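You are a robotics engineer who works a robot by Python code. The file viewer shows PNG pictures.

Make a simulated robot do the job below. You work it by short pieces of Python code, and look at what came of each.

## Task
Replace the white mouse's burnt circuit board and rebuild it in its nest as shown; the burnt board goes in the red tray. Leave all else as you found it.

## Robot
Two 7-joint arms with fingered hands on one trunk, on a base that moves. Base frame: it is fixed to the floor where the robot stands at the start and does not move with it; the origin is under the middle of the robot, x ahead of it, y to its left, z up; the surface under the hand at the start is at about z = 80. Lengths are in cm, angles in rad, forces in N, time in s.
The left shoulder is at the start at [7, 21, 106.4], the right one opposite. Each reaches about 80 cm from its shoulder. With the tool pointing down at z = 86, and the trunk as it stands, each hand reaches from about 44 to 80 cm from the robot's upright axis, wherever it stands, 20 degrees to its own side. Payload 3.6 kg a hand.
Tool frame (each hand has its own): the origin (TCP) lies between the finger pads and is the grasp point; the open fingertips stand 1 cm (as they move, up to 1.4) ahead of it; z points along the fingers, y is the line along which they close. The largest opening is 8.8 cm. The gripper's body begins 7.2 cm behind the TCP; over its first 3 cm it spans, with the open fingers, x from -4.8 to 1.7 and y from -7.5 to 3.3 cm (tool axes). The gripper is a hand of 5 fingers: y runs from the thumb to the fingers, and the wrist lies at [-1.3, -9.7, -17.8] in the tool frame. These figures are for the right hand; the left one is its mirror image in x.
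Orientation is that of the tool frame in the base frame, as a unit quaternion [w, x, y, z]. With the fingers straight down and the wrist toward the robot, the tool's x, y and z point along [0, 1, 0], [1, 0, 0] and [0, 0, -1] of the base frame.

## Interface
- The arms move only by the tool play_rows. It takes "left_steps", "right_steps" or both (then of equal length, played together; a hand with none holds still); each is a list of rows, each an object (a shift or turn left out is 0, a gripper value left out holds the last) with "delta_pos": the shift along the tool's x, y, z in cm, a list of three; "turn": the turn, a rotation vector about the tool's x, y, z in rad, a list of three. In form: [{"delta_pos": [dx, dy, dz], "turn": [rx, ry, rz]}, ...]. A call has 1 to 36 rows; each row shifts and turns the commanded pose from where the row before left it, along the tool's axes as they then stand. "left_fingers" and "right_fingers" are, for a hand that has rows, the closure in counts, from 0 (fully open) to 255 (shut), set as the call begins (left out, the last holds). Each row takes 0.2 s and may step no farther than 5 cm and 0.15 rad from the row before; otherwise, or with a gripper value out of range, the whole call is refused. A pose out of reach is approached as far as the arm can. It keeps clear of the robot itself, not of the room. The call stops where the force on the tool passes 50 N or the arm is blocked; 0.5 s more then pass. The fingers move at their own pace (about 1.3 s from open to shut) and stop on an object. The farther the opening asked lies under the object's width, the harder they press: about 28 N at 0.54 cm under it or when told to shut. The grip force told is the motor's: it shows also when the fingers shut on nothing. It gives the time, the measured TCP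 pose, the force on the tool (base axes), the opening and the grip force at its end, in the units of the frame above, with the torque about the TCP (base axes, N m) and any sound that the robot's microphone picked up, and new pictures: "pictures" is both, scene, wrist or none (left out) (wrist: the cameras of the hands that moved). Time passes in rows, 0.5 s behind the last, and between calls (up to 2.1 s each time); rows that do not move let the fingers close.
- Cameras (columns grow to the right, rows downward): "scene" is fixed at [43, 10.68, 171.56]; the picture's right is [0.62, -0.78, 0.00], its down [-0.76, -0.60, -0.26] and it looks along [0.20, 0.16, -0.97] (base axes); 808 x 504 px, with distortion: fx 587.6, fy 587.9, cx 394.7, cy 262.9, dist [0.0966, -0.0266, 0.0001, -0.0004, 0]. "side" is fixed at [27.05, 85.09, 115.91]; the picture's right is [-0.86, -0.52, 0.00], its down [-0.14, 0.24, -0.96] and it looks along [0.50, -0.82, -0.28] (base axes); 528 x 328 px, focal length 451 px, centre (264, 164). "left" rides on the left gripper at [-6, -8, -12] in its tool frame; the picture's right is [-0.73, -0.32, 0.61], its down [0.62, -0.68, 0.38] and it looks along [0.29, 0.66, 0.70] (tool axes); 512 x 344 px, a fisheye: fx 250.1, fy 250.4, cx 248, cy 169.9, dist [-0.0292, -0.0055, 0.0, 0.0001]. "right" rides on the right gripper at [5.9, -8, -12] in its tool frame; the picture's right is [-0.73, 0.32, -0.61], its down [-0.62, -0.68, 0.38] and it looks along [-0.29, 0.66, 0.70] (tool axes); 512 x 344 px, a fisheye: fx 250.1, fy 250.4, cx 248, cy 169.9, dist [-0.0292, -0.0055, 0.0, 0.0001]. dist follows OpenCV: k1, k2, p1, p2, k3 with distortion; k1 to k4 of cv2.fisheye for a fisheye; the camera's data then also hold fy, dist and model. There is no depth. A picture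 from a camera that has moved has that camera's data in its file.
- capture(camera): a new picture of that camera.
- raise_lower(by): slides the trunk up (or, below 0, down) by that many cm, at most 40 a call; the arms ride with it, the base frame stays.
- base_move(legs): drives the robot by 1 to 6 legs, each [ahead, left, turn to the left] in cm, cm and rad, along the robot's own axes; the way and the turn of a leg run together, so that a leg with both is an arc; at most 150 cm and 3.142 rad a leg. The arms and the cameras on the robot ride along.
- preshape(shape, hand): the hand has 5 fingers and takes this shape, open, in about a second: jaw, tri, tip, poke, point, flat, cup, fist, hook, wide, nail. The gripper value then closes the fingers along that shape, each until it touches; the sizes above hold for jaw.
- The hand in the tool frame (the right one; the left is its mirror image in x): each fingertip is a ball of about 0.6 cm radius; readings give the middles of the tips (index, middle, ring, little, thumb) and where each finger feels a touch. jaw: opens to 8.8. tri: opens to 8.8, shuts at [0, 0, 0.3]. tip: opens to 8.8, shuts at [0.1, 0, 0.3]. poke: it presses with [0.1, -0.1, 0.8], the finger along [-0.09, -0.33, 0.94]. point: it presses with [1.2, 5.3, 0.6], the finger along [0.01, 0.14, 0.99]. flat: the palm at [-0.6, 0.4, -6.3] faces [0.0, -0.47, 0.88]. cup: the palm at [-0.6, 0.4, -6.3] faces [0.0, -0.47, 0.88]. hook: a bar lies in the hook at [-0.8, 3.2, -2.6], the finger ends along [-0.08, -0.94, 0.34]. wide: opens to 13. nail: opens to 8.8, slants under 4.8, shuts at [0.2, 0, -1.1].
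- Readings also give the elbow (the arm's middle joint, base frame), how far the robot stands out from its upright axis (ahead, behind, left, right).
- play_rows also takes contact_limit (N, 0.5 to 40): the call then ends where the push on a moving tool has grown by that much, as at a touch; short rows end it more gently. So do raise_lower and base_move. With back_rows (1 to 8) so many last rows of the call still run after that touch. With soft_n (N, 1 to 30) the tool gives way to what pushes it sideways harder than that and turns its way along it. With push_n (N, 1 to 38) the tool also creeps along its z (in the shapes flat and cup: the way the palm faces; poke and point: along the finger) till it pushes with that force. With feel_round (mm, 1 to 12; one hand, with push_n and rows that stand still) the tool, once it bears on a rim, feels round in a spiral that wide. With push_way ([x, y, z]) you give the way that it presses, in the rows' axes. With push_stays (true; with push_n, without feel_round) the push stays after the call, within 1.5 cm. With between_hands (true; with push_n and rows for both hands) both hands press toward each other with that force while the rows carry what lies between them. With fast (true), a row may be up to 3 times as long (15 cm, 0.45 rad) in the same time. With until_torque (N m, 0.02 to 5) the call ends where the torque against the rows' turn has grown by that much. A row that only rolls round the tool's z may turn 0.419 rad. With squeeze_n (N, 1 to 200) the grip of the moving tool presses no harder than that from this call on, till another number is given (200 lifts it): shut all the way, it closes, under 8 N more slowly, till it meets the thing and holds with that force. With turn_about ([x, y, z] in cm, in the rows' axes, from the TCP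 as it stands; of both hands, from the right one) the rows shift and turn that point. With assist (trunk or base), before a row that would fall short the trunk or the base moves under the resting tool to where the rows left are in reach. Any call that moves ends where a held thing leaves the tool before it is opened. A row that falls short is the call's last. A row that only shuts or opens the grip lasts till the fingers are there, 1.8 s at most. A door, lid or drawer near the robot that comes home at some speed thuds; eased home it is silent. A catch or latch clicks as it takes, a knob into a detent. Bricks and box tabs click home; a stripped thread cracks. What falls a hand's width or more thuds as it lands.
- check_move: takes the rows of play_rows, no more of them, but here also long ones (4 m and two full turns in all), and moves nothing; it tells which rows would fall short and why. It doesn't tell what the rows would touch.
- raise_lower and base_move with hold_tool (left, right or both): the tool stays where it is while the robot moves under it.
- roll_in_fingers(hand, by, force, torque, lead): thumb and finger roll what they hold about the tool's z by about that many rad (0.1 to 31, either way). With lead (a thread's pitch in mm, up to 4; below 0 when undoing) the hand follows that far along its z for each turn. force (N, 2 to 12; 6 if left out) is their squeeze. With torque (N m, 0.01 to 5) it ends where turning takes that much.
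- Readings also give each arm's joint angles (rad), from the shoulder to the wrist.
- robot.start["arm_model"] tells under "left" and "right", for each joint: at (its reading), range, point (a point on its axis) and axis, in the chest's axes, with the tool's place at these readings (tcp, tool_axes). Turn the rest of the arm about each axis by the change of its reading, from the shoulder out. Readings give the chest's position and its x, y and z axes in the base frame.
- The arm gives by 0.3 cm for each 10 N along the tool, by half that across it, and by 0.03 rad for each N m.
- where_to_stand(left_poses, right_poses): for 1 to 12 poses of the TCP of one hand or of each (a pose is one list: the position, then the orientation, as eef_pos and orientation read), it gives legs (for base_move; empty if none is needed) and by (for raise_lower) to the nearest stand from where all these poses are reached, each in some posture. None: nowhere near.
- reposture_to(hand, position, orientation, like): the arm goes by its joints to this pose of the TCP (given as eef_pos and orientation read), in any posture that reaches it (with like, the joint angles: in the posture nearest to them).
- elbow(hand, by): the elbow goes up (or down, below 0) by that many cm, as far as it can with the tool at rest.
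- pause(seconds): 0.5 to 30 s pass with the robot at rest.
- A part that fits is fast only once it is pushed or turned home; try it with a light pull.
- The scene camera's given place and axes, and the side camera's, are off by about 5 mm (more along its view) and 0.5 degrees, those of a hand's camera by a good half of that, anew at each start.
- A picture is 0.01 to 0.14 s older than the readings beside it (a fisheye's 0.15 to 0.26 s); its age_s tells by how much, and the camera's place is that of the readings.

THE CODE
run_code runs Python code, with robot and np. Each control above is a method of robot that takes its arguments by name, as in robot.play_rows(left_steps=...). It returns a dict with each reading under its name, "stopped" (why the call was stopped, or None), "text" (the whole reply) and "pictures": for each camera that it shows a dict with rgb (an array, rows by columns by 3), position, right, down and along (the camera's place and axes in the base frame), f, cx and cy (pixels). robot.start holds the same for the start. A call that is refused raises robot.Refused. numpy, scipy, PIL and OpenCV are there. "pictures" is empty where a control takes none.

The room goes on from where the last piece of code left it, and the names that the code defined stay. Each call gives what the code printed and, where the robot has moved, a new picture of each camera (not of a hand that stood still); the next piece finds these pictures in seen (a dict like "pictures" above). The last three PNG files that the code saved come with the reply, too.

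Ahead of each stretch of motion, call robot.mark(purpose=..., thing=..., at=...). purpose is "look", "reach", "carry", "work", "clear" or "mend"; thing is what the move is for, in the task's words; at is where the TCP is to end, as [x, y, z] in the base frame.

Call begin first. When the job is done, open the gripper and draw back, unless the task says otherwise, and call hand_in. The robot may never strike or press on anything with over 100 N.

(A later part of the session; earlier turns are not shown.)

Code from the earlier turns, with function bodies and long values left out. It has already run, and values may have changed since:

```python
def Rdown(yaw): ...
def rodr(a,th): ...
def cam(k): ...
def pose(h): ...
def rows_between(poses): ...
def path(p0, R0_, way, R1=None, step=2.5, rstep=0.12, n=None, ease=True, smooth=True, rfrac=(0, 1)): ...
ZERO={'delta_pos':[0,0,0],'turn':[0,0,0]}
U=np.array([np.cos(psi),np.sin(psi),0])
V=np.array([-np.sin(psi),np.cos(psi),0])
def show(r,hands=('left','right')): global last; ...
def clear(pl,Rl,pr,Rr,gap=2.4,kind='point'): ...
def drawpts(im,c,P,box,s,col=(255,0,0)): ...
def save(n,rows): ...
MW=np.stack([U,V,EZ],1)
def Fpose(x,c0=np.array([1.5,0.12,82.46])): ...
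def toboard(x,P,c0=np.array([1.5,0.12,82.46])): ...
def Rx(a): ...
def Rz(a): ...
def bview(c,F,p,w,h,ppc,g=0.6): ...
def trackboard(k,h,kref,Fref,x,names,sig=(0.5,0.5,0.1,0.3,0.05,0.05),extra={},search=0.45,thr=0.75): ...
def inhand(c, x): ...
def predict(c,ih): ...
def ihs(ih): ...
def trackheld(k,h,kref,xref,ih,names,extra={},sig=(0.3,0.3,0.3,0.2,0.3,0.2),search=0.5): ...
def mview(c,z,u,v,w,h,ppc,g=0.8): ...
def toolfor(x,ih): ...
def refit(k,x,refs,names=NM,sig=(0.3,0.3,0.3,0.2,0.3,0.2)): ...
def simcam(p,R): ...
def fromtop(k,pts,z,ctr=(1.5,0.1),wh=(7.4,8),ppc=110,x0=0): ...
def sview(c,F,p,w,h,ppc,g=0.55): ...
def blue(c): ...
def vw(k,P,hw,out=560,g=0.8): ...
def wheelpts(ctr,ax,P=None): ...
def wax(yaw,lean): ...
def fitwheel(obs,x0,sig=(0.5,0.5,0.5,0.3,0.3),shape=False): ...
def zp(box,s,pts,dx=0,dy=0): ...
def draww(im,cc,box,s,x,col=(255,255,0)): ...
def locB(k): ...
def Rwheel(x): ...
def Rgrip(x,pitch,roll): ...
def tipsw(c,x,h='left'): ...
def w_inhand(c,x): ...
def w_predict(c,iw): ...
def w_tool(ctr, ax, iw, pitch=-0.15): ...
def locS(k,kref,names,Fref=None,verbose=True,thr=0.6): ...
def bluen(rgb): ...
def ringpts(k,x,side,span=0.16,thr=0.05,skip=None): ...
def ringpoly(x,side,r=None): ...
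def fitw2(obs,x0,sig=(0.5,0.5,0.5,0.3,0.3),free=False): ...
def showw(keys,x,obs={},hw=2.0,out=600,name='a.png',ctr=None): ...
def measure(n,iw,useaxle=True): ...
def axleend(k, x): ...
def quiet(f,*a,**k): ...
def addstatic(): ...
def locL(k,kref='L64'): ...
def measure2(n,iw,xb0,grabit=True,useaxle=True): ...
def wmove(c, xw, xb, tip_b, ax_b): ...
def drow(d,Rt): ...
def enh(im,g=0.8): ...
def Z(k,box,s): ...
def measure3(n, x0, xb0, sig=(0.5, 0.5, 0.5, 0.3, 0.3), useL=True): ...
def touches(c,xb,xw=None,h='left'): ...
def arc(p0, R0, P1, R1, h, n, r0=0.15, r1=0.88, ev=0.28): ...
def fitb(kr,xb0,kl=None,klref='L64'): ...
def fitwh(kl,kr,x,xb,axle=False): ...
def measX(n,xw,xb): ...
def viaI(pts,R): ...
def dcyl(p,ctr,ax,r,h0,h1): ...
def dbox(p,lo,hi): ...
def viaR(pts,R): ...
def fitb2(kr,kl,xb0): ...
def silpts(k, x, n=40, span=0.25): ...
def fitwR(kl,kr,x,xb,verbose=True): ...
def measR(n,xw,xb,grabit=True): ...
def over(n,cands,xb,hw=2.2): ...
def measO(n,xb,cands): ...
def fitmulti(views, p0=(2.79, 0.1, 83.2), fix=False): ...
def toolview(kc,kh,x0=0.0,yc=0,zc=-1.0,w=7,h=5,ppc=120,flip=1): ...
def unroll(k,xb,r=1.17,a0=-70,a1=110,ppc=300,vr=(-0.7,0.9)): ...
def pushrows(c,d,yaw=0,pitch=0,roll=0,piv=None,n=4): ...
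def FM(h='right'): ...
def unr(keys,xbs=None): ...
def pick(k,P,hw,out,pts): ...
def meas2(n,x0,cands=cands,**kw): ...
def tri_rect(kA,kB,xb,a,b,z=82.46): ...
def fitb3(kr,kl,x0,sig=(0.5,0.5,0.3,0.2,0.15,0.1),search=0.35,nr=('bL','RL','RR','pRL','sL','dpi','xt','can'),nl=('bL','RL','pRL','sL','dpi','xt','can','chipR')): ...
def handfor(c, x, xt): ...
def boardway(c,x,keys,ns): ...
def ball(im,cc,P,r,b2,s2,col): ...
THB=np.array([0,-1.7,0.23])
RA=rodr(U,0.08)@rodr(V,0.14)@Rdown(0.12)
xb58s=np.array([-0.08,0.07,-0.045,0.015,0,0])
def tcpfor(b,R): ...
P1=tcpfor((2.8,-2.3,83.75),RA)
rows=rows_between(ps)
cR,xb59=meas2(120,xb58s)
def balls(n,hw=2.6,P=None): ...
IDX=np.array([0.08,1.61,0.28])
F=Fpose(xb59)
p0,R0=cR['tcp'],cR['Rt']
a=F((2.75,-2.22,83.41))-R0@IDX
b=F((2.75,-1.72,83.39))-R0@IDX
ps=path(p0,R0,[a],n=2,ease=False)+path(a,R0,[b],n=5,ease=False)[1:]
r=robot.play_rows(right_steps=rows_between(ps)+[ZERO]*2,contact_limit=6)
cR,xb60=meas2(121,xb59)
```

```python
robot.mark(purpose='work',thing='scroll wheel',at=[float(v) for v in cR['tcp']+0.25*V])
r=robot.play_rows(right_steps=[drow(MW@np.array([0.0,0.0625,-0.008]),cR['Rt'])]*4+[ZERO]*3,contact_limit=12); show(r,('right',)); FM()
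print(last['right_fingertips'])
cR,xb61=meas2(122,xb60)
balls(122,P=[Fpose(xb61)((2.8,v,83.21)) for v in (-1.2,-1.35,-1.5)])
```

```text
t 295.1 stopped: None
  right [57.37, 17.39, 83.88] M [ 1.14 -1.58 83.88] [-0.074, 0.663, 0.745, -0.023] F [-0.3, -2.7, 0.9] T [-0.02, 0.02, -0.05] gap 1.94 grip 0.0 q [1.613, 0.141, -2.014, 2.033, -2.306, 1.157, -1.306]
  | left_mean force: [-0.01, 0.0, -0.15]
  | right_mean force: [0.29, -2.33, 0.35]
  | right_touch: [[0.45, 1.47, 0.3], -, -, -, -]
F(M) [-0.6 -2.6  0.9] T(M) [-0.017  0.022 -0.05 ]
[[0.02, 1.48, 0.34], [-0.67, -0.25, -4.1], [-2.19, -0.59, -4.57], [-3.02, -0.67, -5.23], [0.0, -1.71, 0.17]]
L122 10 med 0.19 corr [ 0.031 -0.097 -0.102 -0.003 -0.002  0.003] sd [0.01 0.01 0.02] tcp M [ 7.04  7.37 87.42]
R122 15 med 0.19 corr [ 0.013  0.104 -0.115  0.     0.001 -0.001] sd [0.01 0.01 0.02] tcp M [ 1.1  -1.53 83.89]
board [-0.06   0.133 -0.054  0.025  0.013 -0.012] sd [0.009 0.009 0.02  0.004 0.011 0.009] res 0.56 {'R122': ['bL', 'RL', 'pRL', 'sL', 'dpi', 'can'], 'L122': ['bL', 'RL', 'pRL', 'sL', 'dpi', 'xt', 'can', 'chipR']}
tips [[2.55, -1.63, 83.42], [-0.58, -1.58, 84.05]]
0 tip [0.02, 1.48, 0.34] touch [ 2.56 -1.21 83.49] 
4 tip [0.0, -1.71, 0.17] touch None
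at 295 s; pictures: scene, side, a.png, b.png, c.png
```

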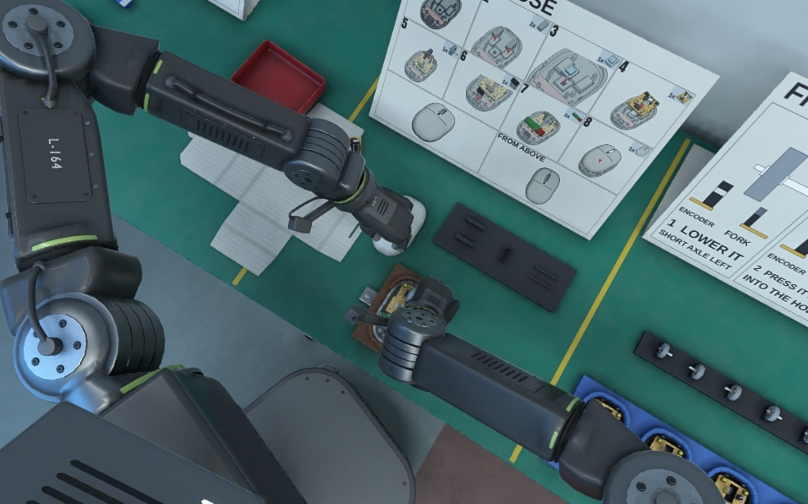

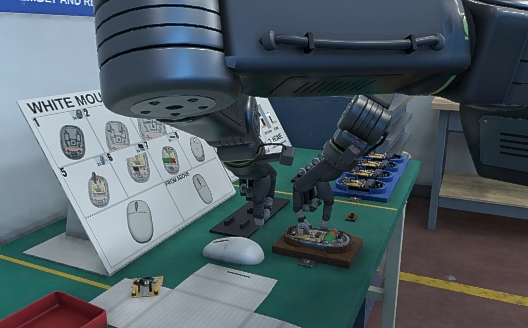

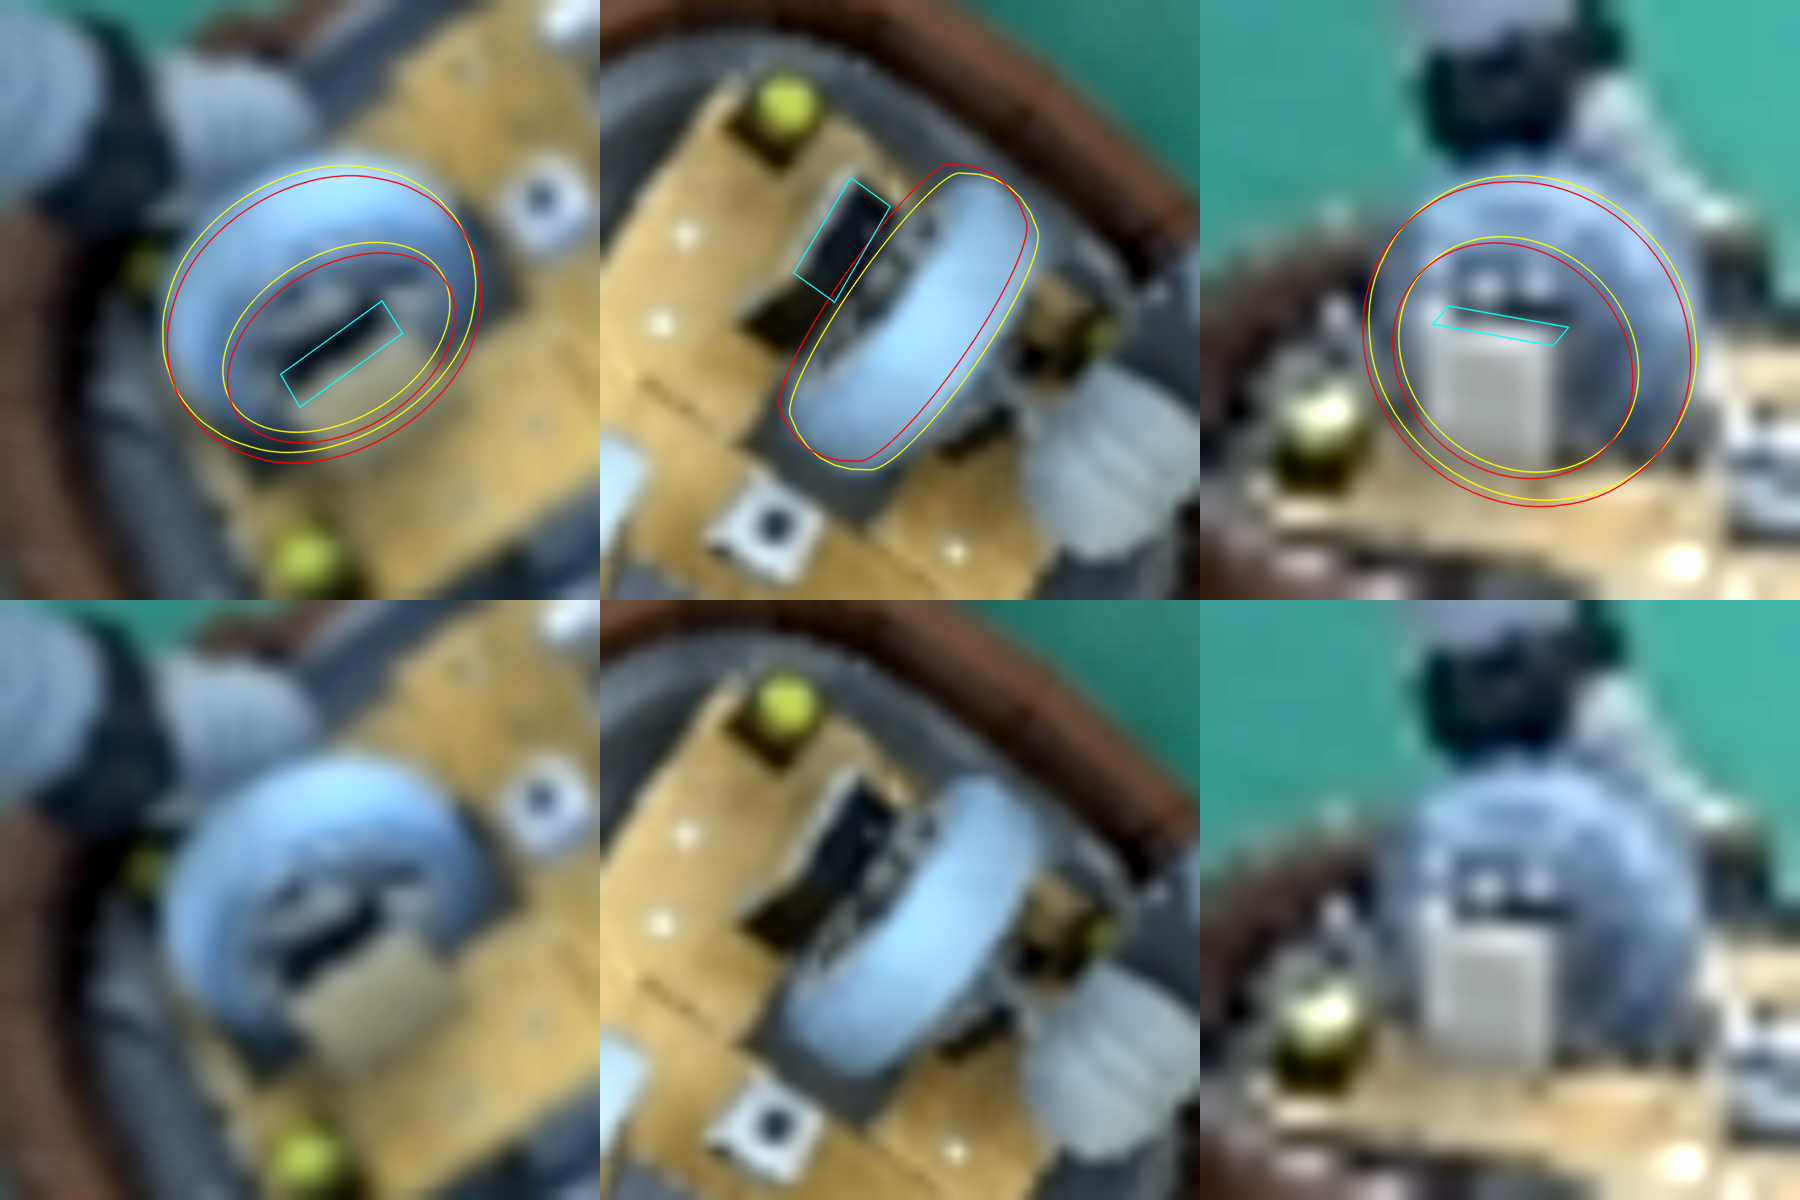

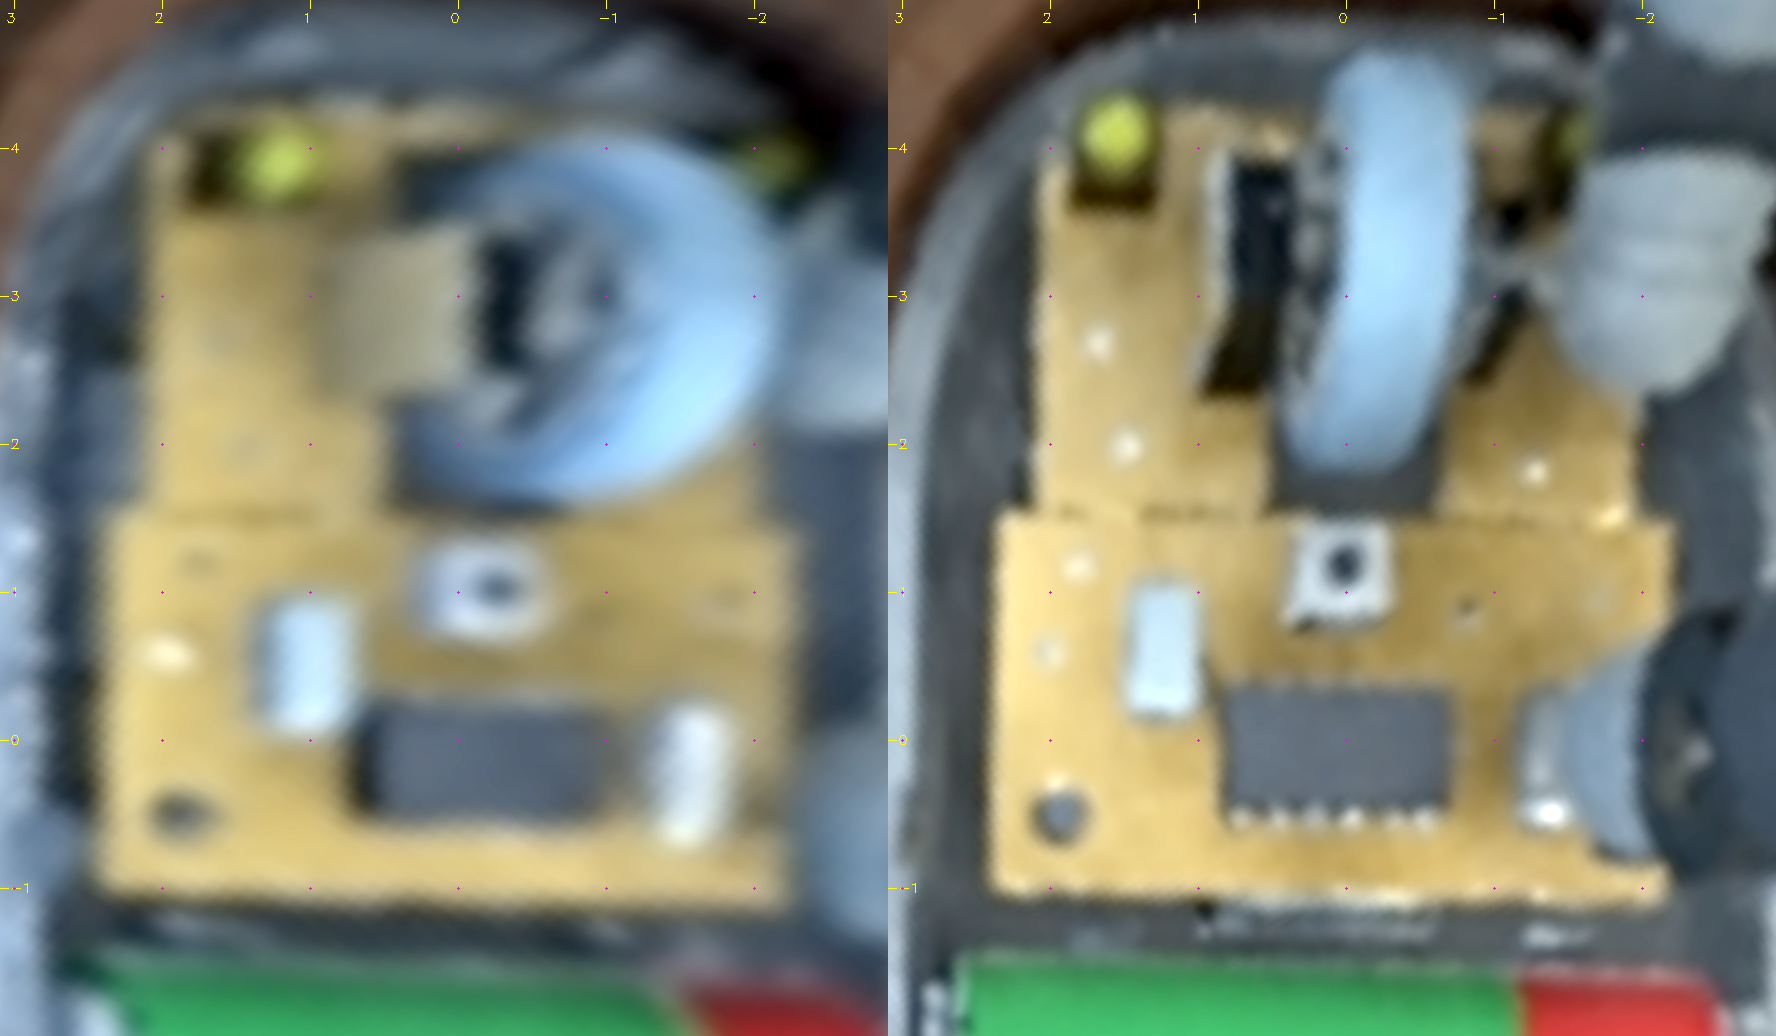

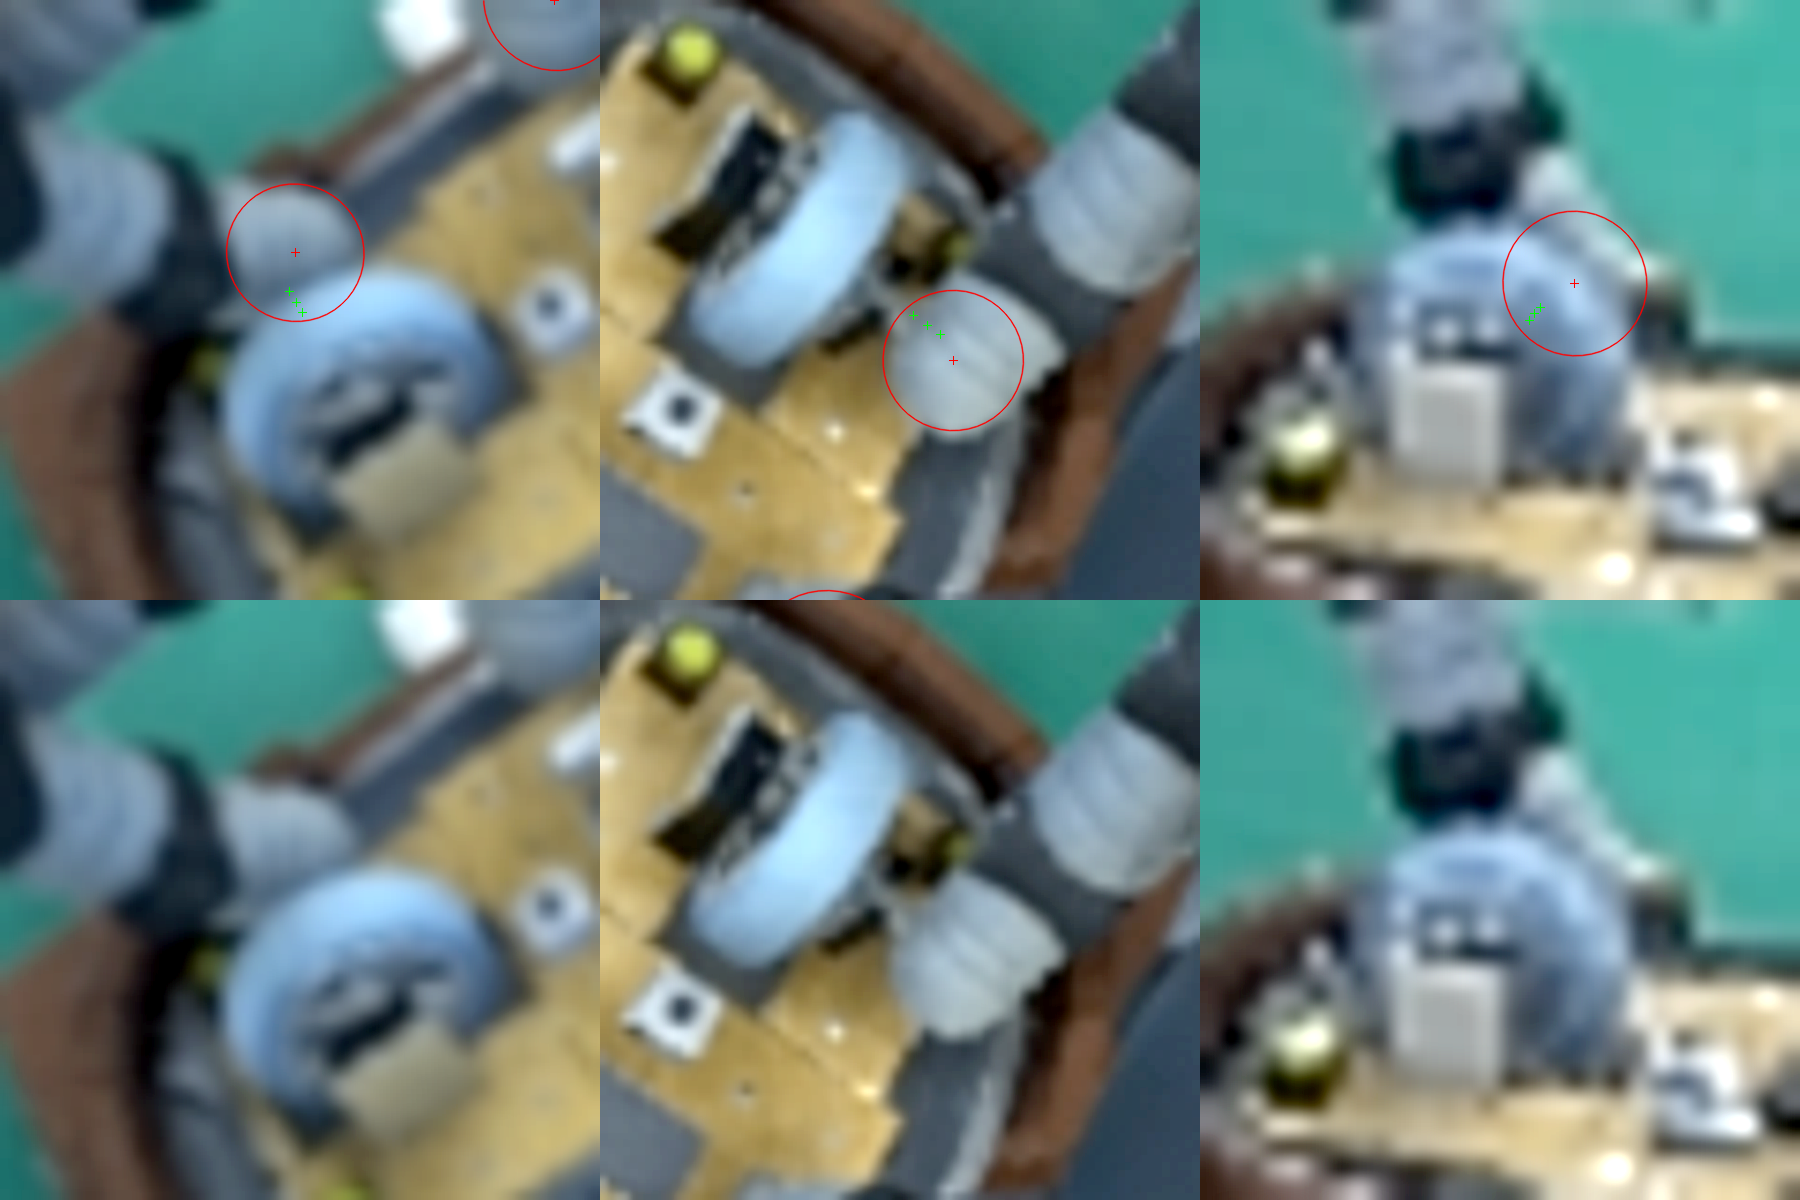

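```python
robot.mark(purpose='work',thing='scroll wheel',at=[float(v) for v in cR['tcp']+0.28*V])
r=robot.play_rows(right_steps=[drow(MW@np.array([0.012,0.07,-0.014]),cR['Rt'])]*4+[ZERO]*3,contact_limit=14); show(r,('right',)); FM()
print(last['right_fingertips'])
cR,xb62=meas2(123,xb61)
balls(123,P=[Fpose(xb62)((2.8,v,83.21)) for v in (-1.2,-1.35,-1.5)])
```

```text
t 297.1 stopped: None
  right [57.42, 17.47, 83.73] M [ 1.2  -1.5  83.73] [-0.074, 0.665, 0.743, -0.023] F [0.4, -7.9, 1.8] T [-0.02, 0.0, -0.09] gap 2.04 grip 0.1 q [1.609, 0.133, -2.012, 2.026, -2.306, 1.162, -1.302]
  | left_mean force: [-0.04, -0.08, 0.01]
  | right_mean force: [0.52, -7.3, 1.46]
  | right_touch: [[0.25, 1.58, 0.4], -, -, -, -]
F(M) [-0.5 -7.9  1.8] T(M) [-0.02   0.002 -0.09 ]
[[0.02, 1.48, 0.34], [-0.67, -0.25, -4.1], [-2.19, -0.59, -4.57], [-3.02, -0.67, -5.23], [0.0, -1.71, 0.17]]
L123 10 med 0.23 corr [ 0.013  0.037 -0.133 -0.004 -0.004  0.003] sd [0.01 0.01 0.02] tcp M [ 7.02  7.3  87.44]
R123 16 med 0.19 corr [ 0.023  0.13  -0.061 -0.001 -0.     0.   ] sd [0.01 0.01 0.02] tcp M [ 1.17 -1.44 83.79]
board [-0.058  0.124 -0.042  0.023 -0.001  0.005] sd [0.009 0.009 0.02  0.004 0.011 0.009] res 0.58 {'R123': ['bL', 'RL', 'pRL', 'sL', 'dpi', 'can'], 'L123': ['bL', 'RL', 'pRL', 'sL', 'dpi', 'xt', 'can', 'chipR']}
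tips [[2.61, -1.55, 83.31], [-0.53, -1.5, 83.88]]
0 tip [0.02, 1.48, 0.34] touch [ 2.71 -1.31 83.25] 
4 tip [0.0, -1.71, 0.17] touch None
at 297 s; pictures: scene, side, a.png, b.png, c.png
```

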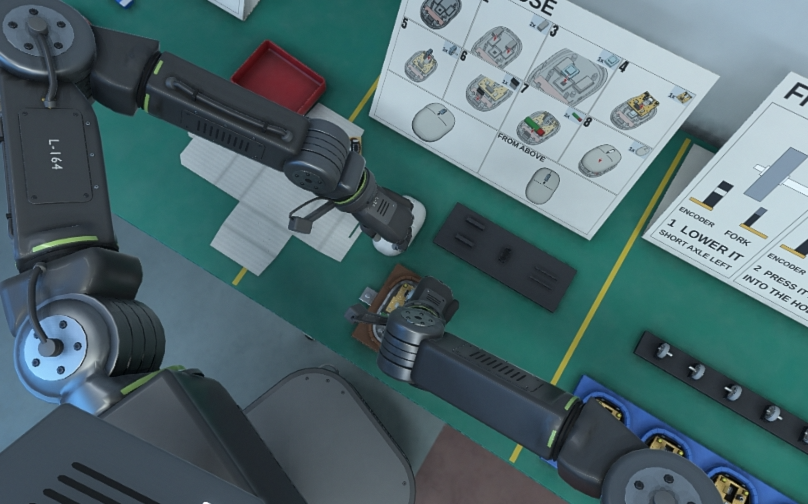

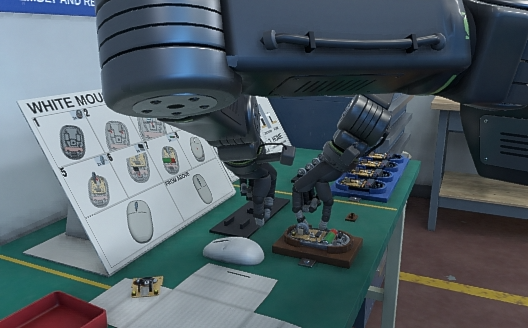

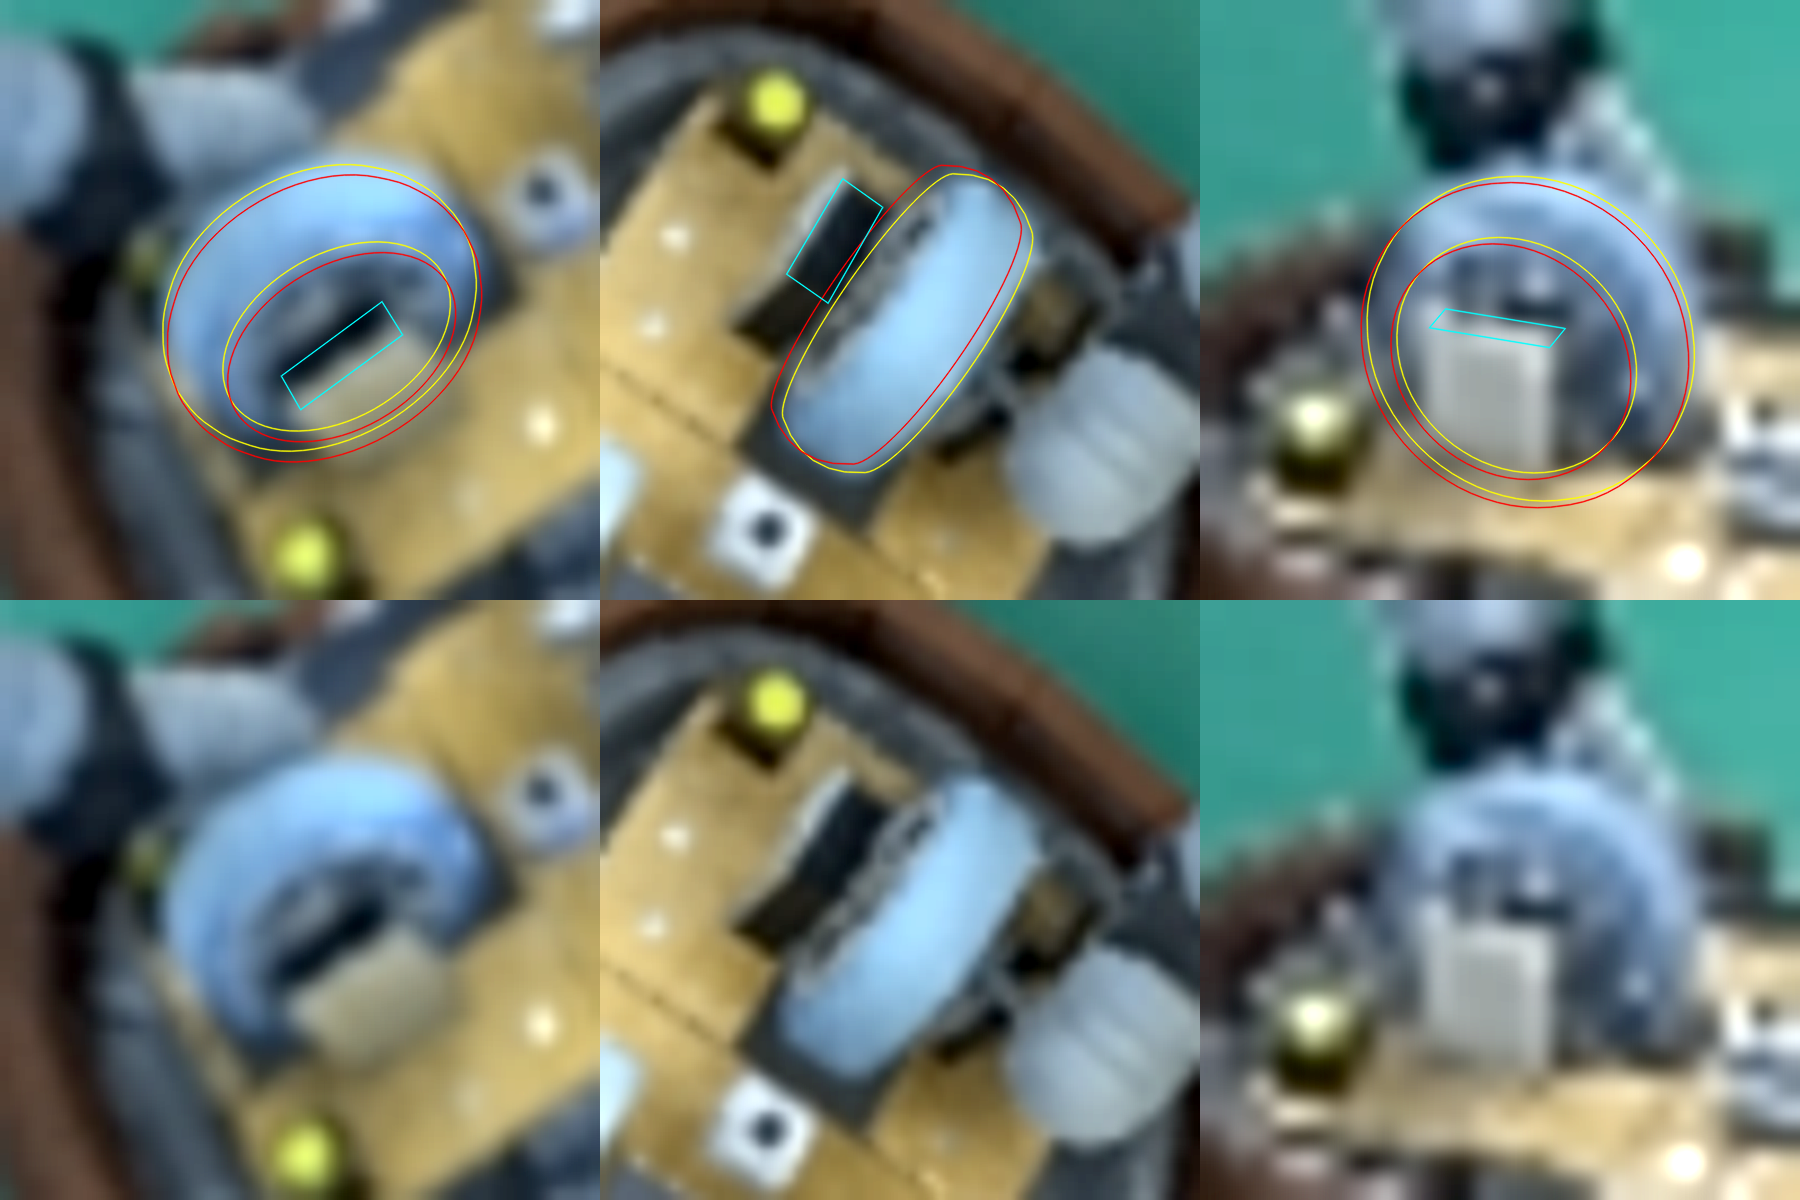

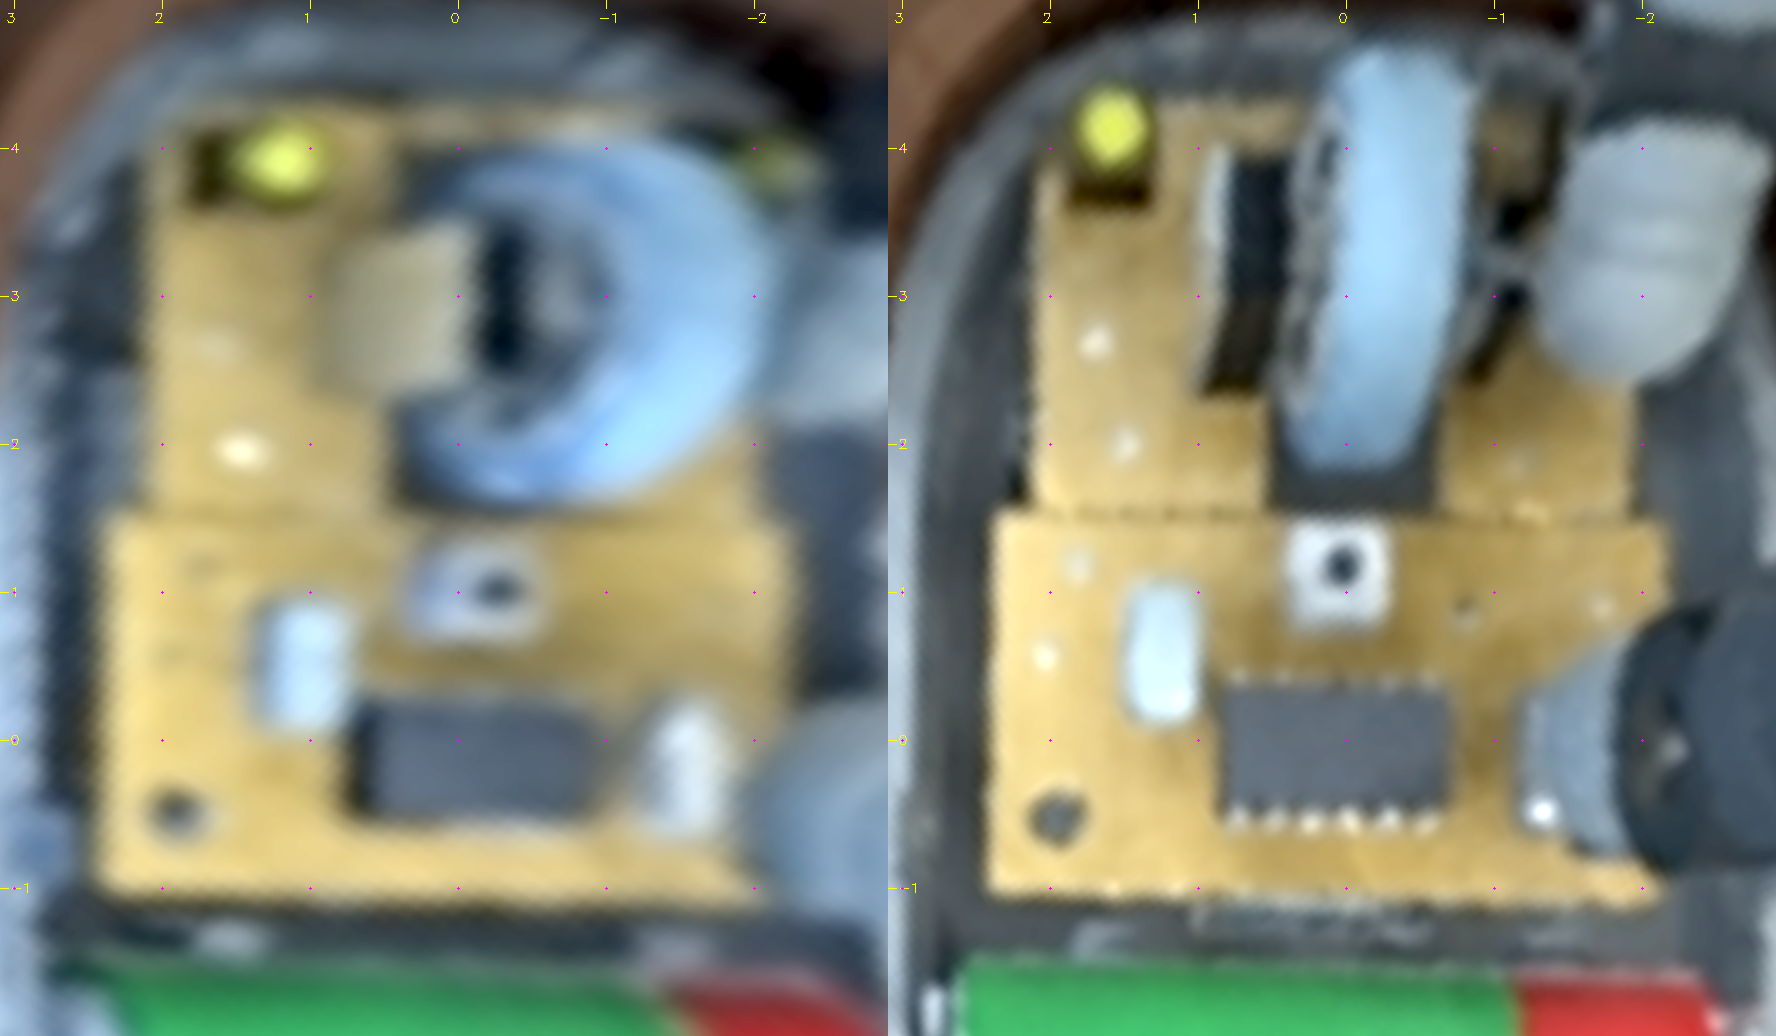

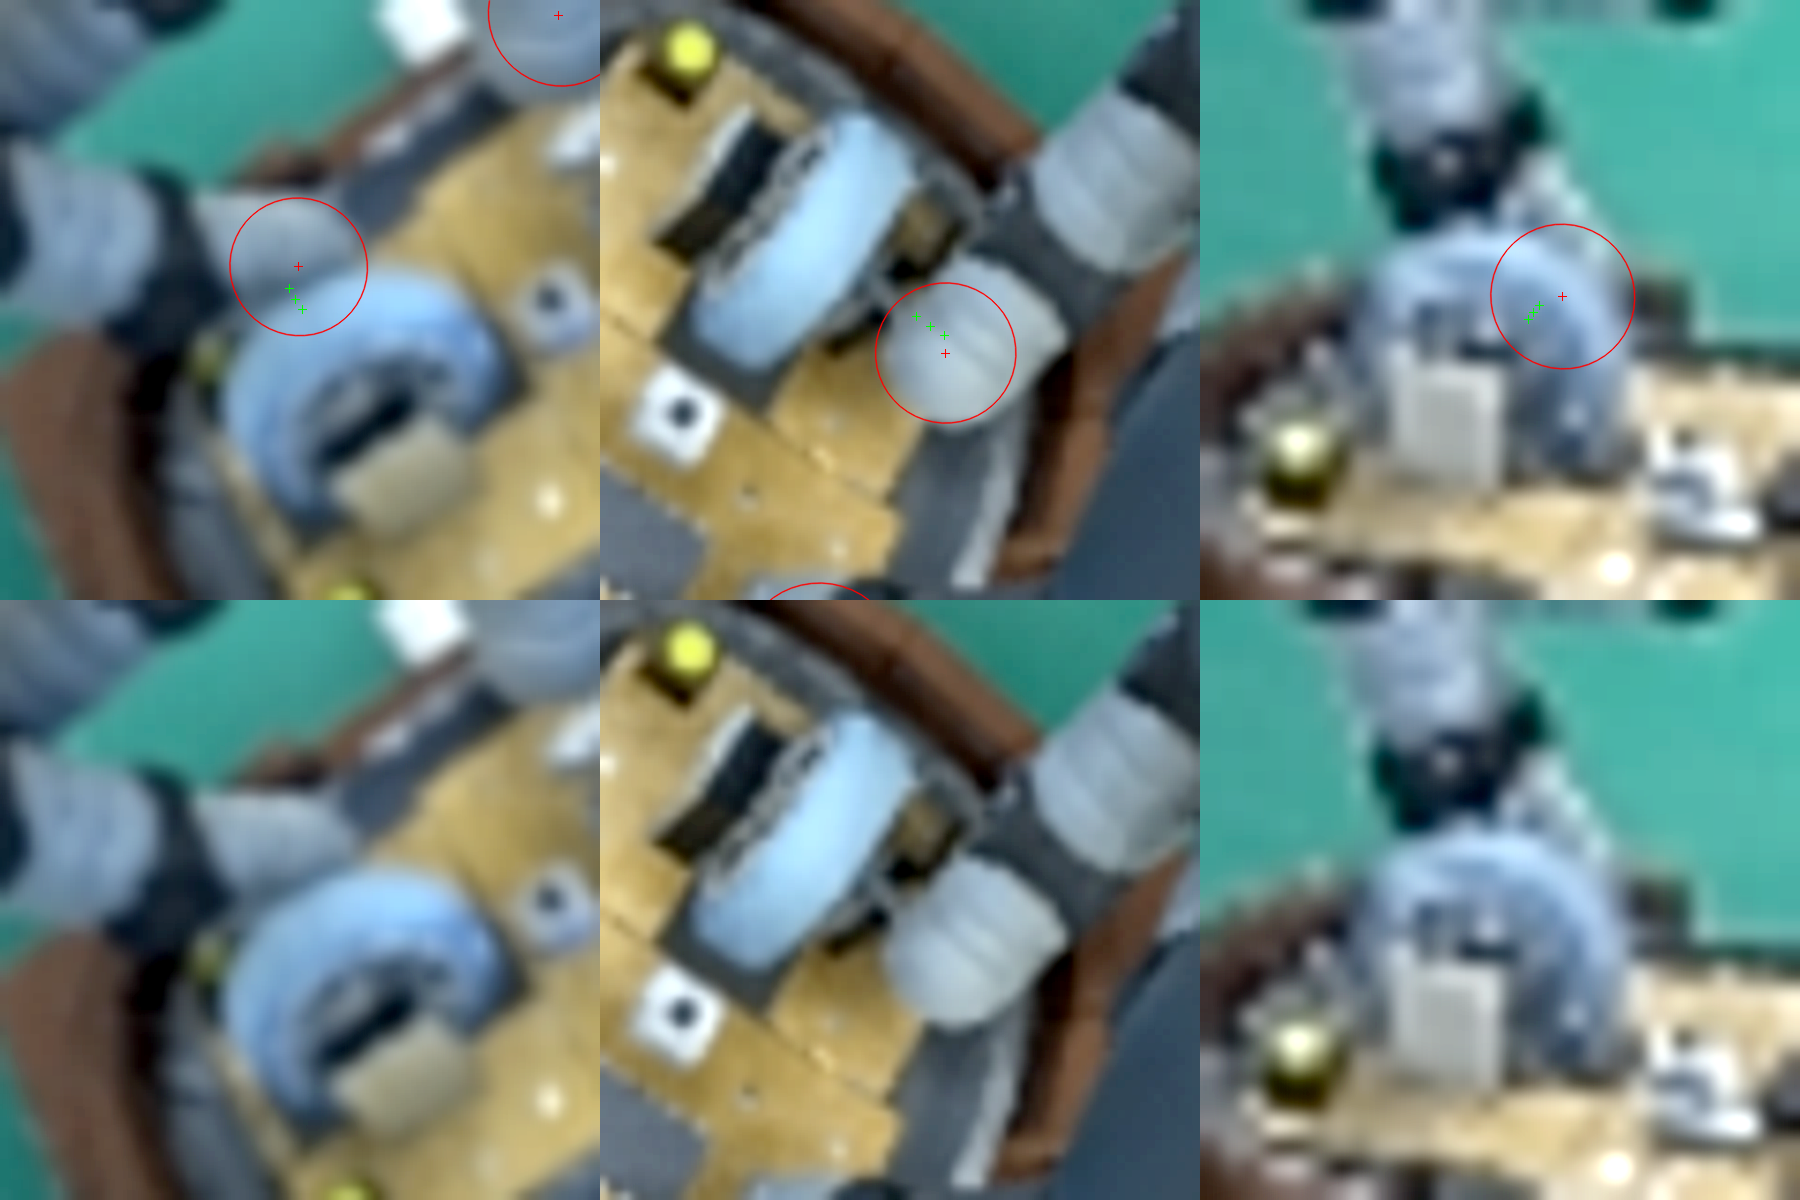

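```python
robot.mark(purpose='work',thing='scroll wheel',at=[float(v) for v in cR['tcp']+0.3*V])
r=robot.play_rows(right_steps=[drow(MW@np.array([0.03,0.075,-0.016]),cR['Rt'])]*4+[ZERO]*3,contact_limit=14); show(r,('right',)); FM()
print(last['right_fingertips'])
cR,xb63=meas2(124,xb62)
balls(124,P=[Fpose(xb63)((2.8,v,83.21)) for v in (-1.2,-1.35,-1.5)])
```

```text
t 298.9 stopped: None
  right [57.31, 17.86, 83.69] M [ 1.14 -1.1  83.69] [-0.073, 0.664, 0.744, -0.022] F [-0.9, -5.4, 2.6] T [0.0, -0.01, -0.09] gap 1.93 grip 0.1 q [1.609, 0.126, -2.009, 2.021, -2.304, 1.162, -1.302]
  | left_mean force: [-0.34, -0.31, 0.22]
  | right_mean force: [-0.85, -7.91, 2.18]
  | right_touch: [[0.19, 1.78, 0.46], -, -, -, -]
F(M) [-1.5 -5.3  2.6] T(M) [-0.001 -0.01  -0.09 ]
[[0.02, 1.48, 0.34], [-0.67, -0.25, -4.1], [-2.19, -0.59, -4.57], [-3.02, -0.67, -5.23], [0.0, -1.71, 0.17]]
L124 10 med 0.23 corr [ 0.025  0.076 -0.161 -0.004 -0.004  0.001] sd [0.01 0.01 0.02] tcp M [ 7.03  7.39 87.42]
R124 16 med 0.18 corr [ 0.128  0.069 -0.011 -0.     0.002 -0.001] sd [0.01 0.01 0.02] tcp M [ 1.21 -1.11 83.8 ]
board [-0.049  0.112 -0.076  0.03   0.008 -0.005] sd [0.009 0.01  0.02  0.004 0.011 0.009] res 0.82 {'R124': ['bL', 'RL', 'pRL', 'sL', 'dpi', 'can'], 'L124': ['bL', 'RL', 'pRL', 'sL', 'dpi', 'xt', 'can', 'chipR']}
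tips [[2.65, -1.2, 83.35], [-0.49, -1.13, 83.96]]
0 tip [0.02, 1.48, 0.34] touch [ 2.93 -1.04 83.21] 
4 tip [0.0, -1.71, 0.17] touch None
at 299 s; pictures: scene, right, side, a.png, b.png, c.png
```

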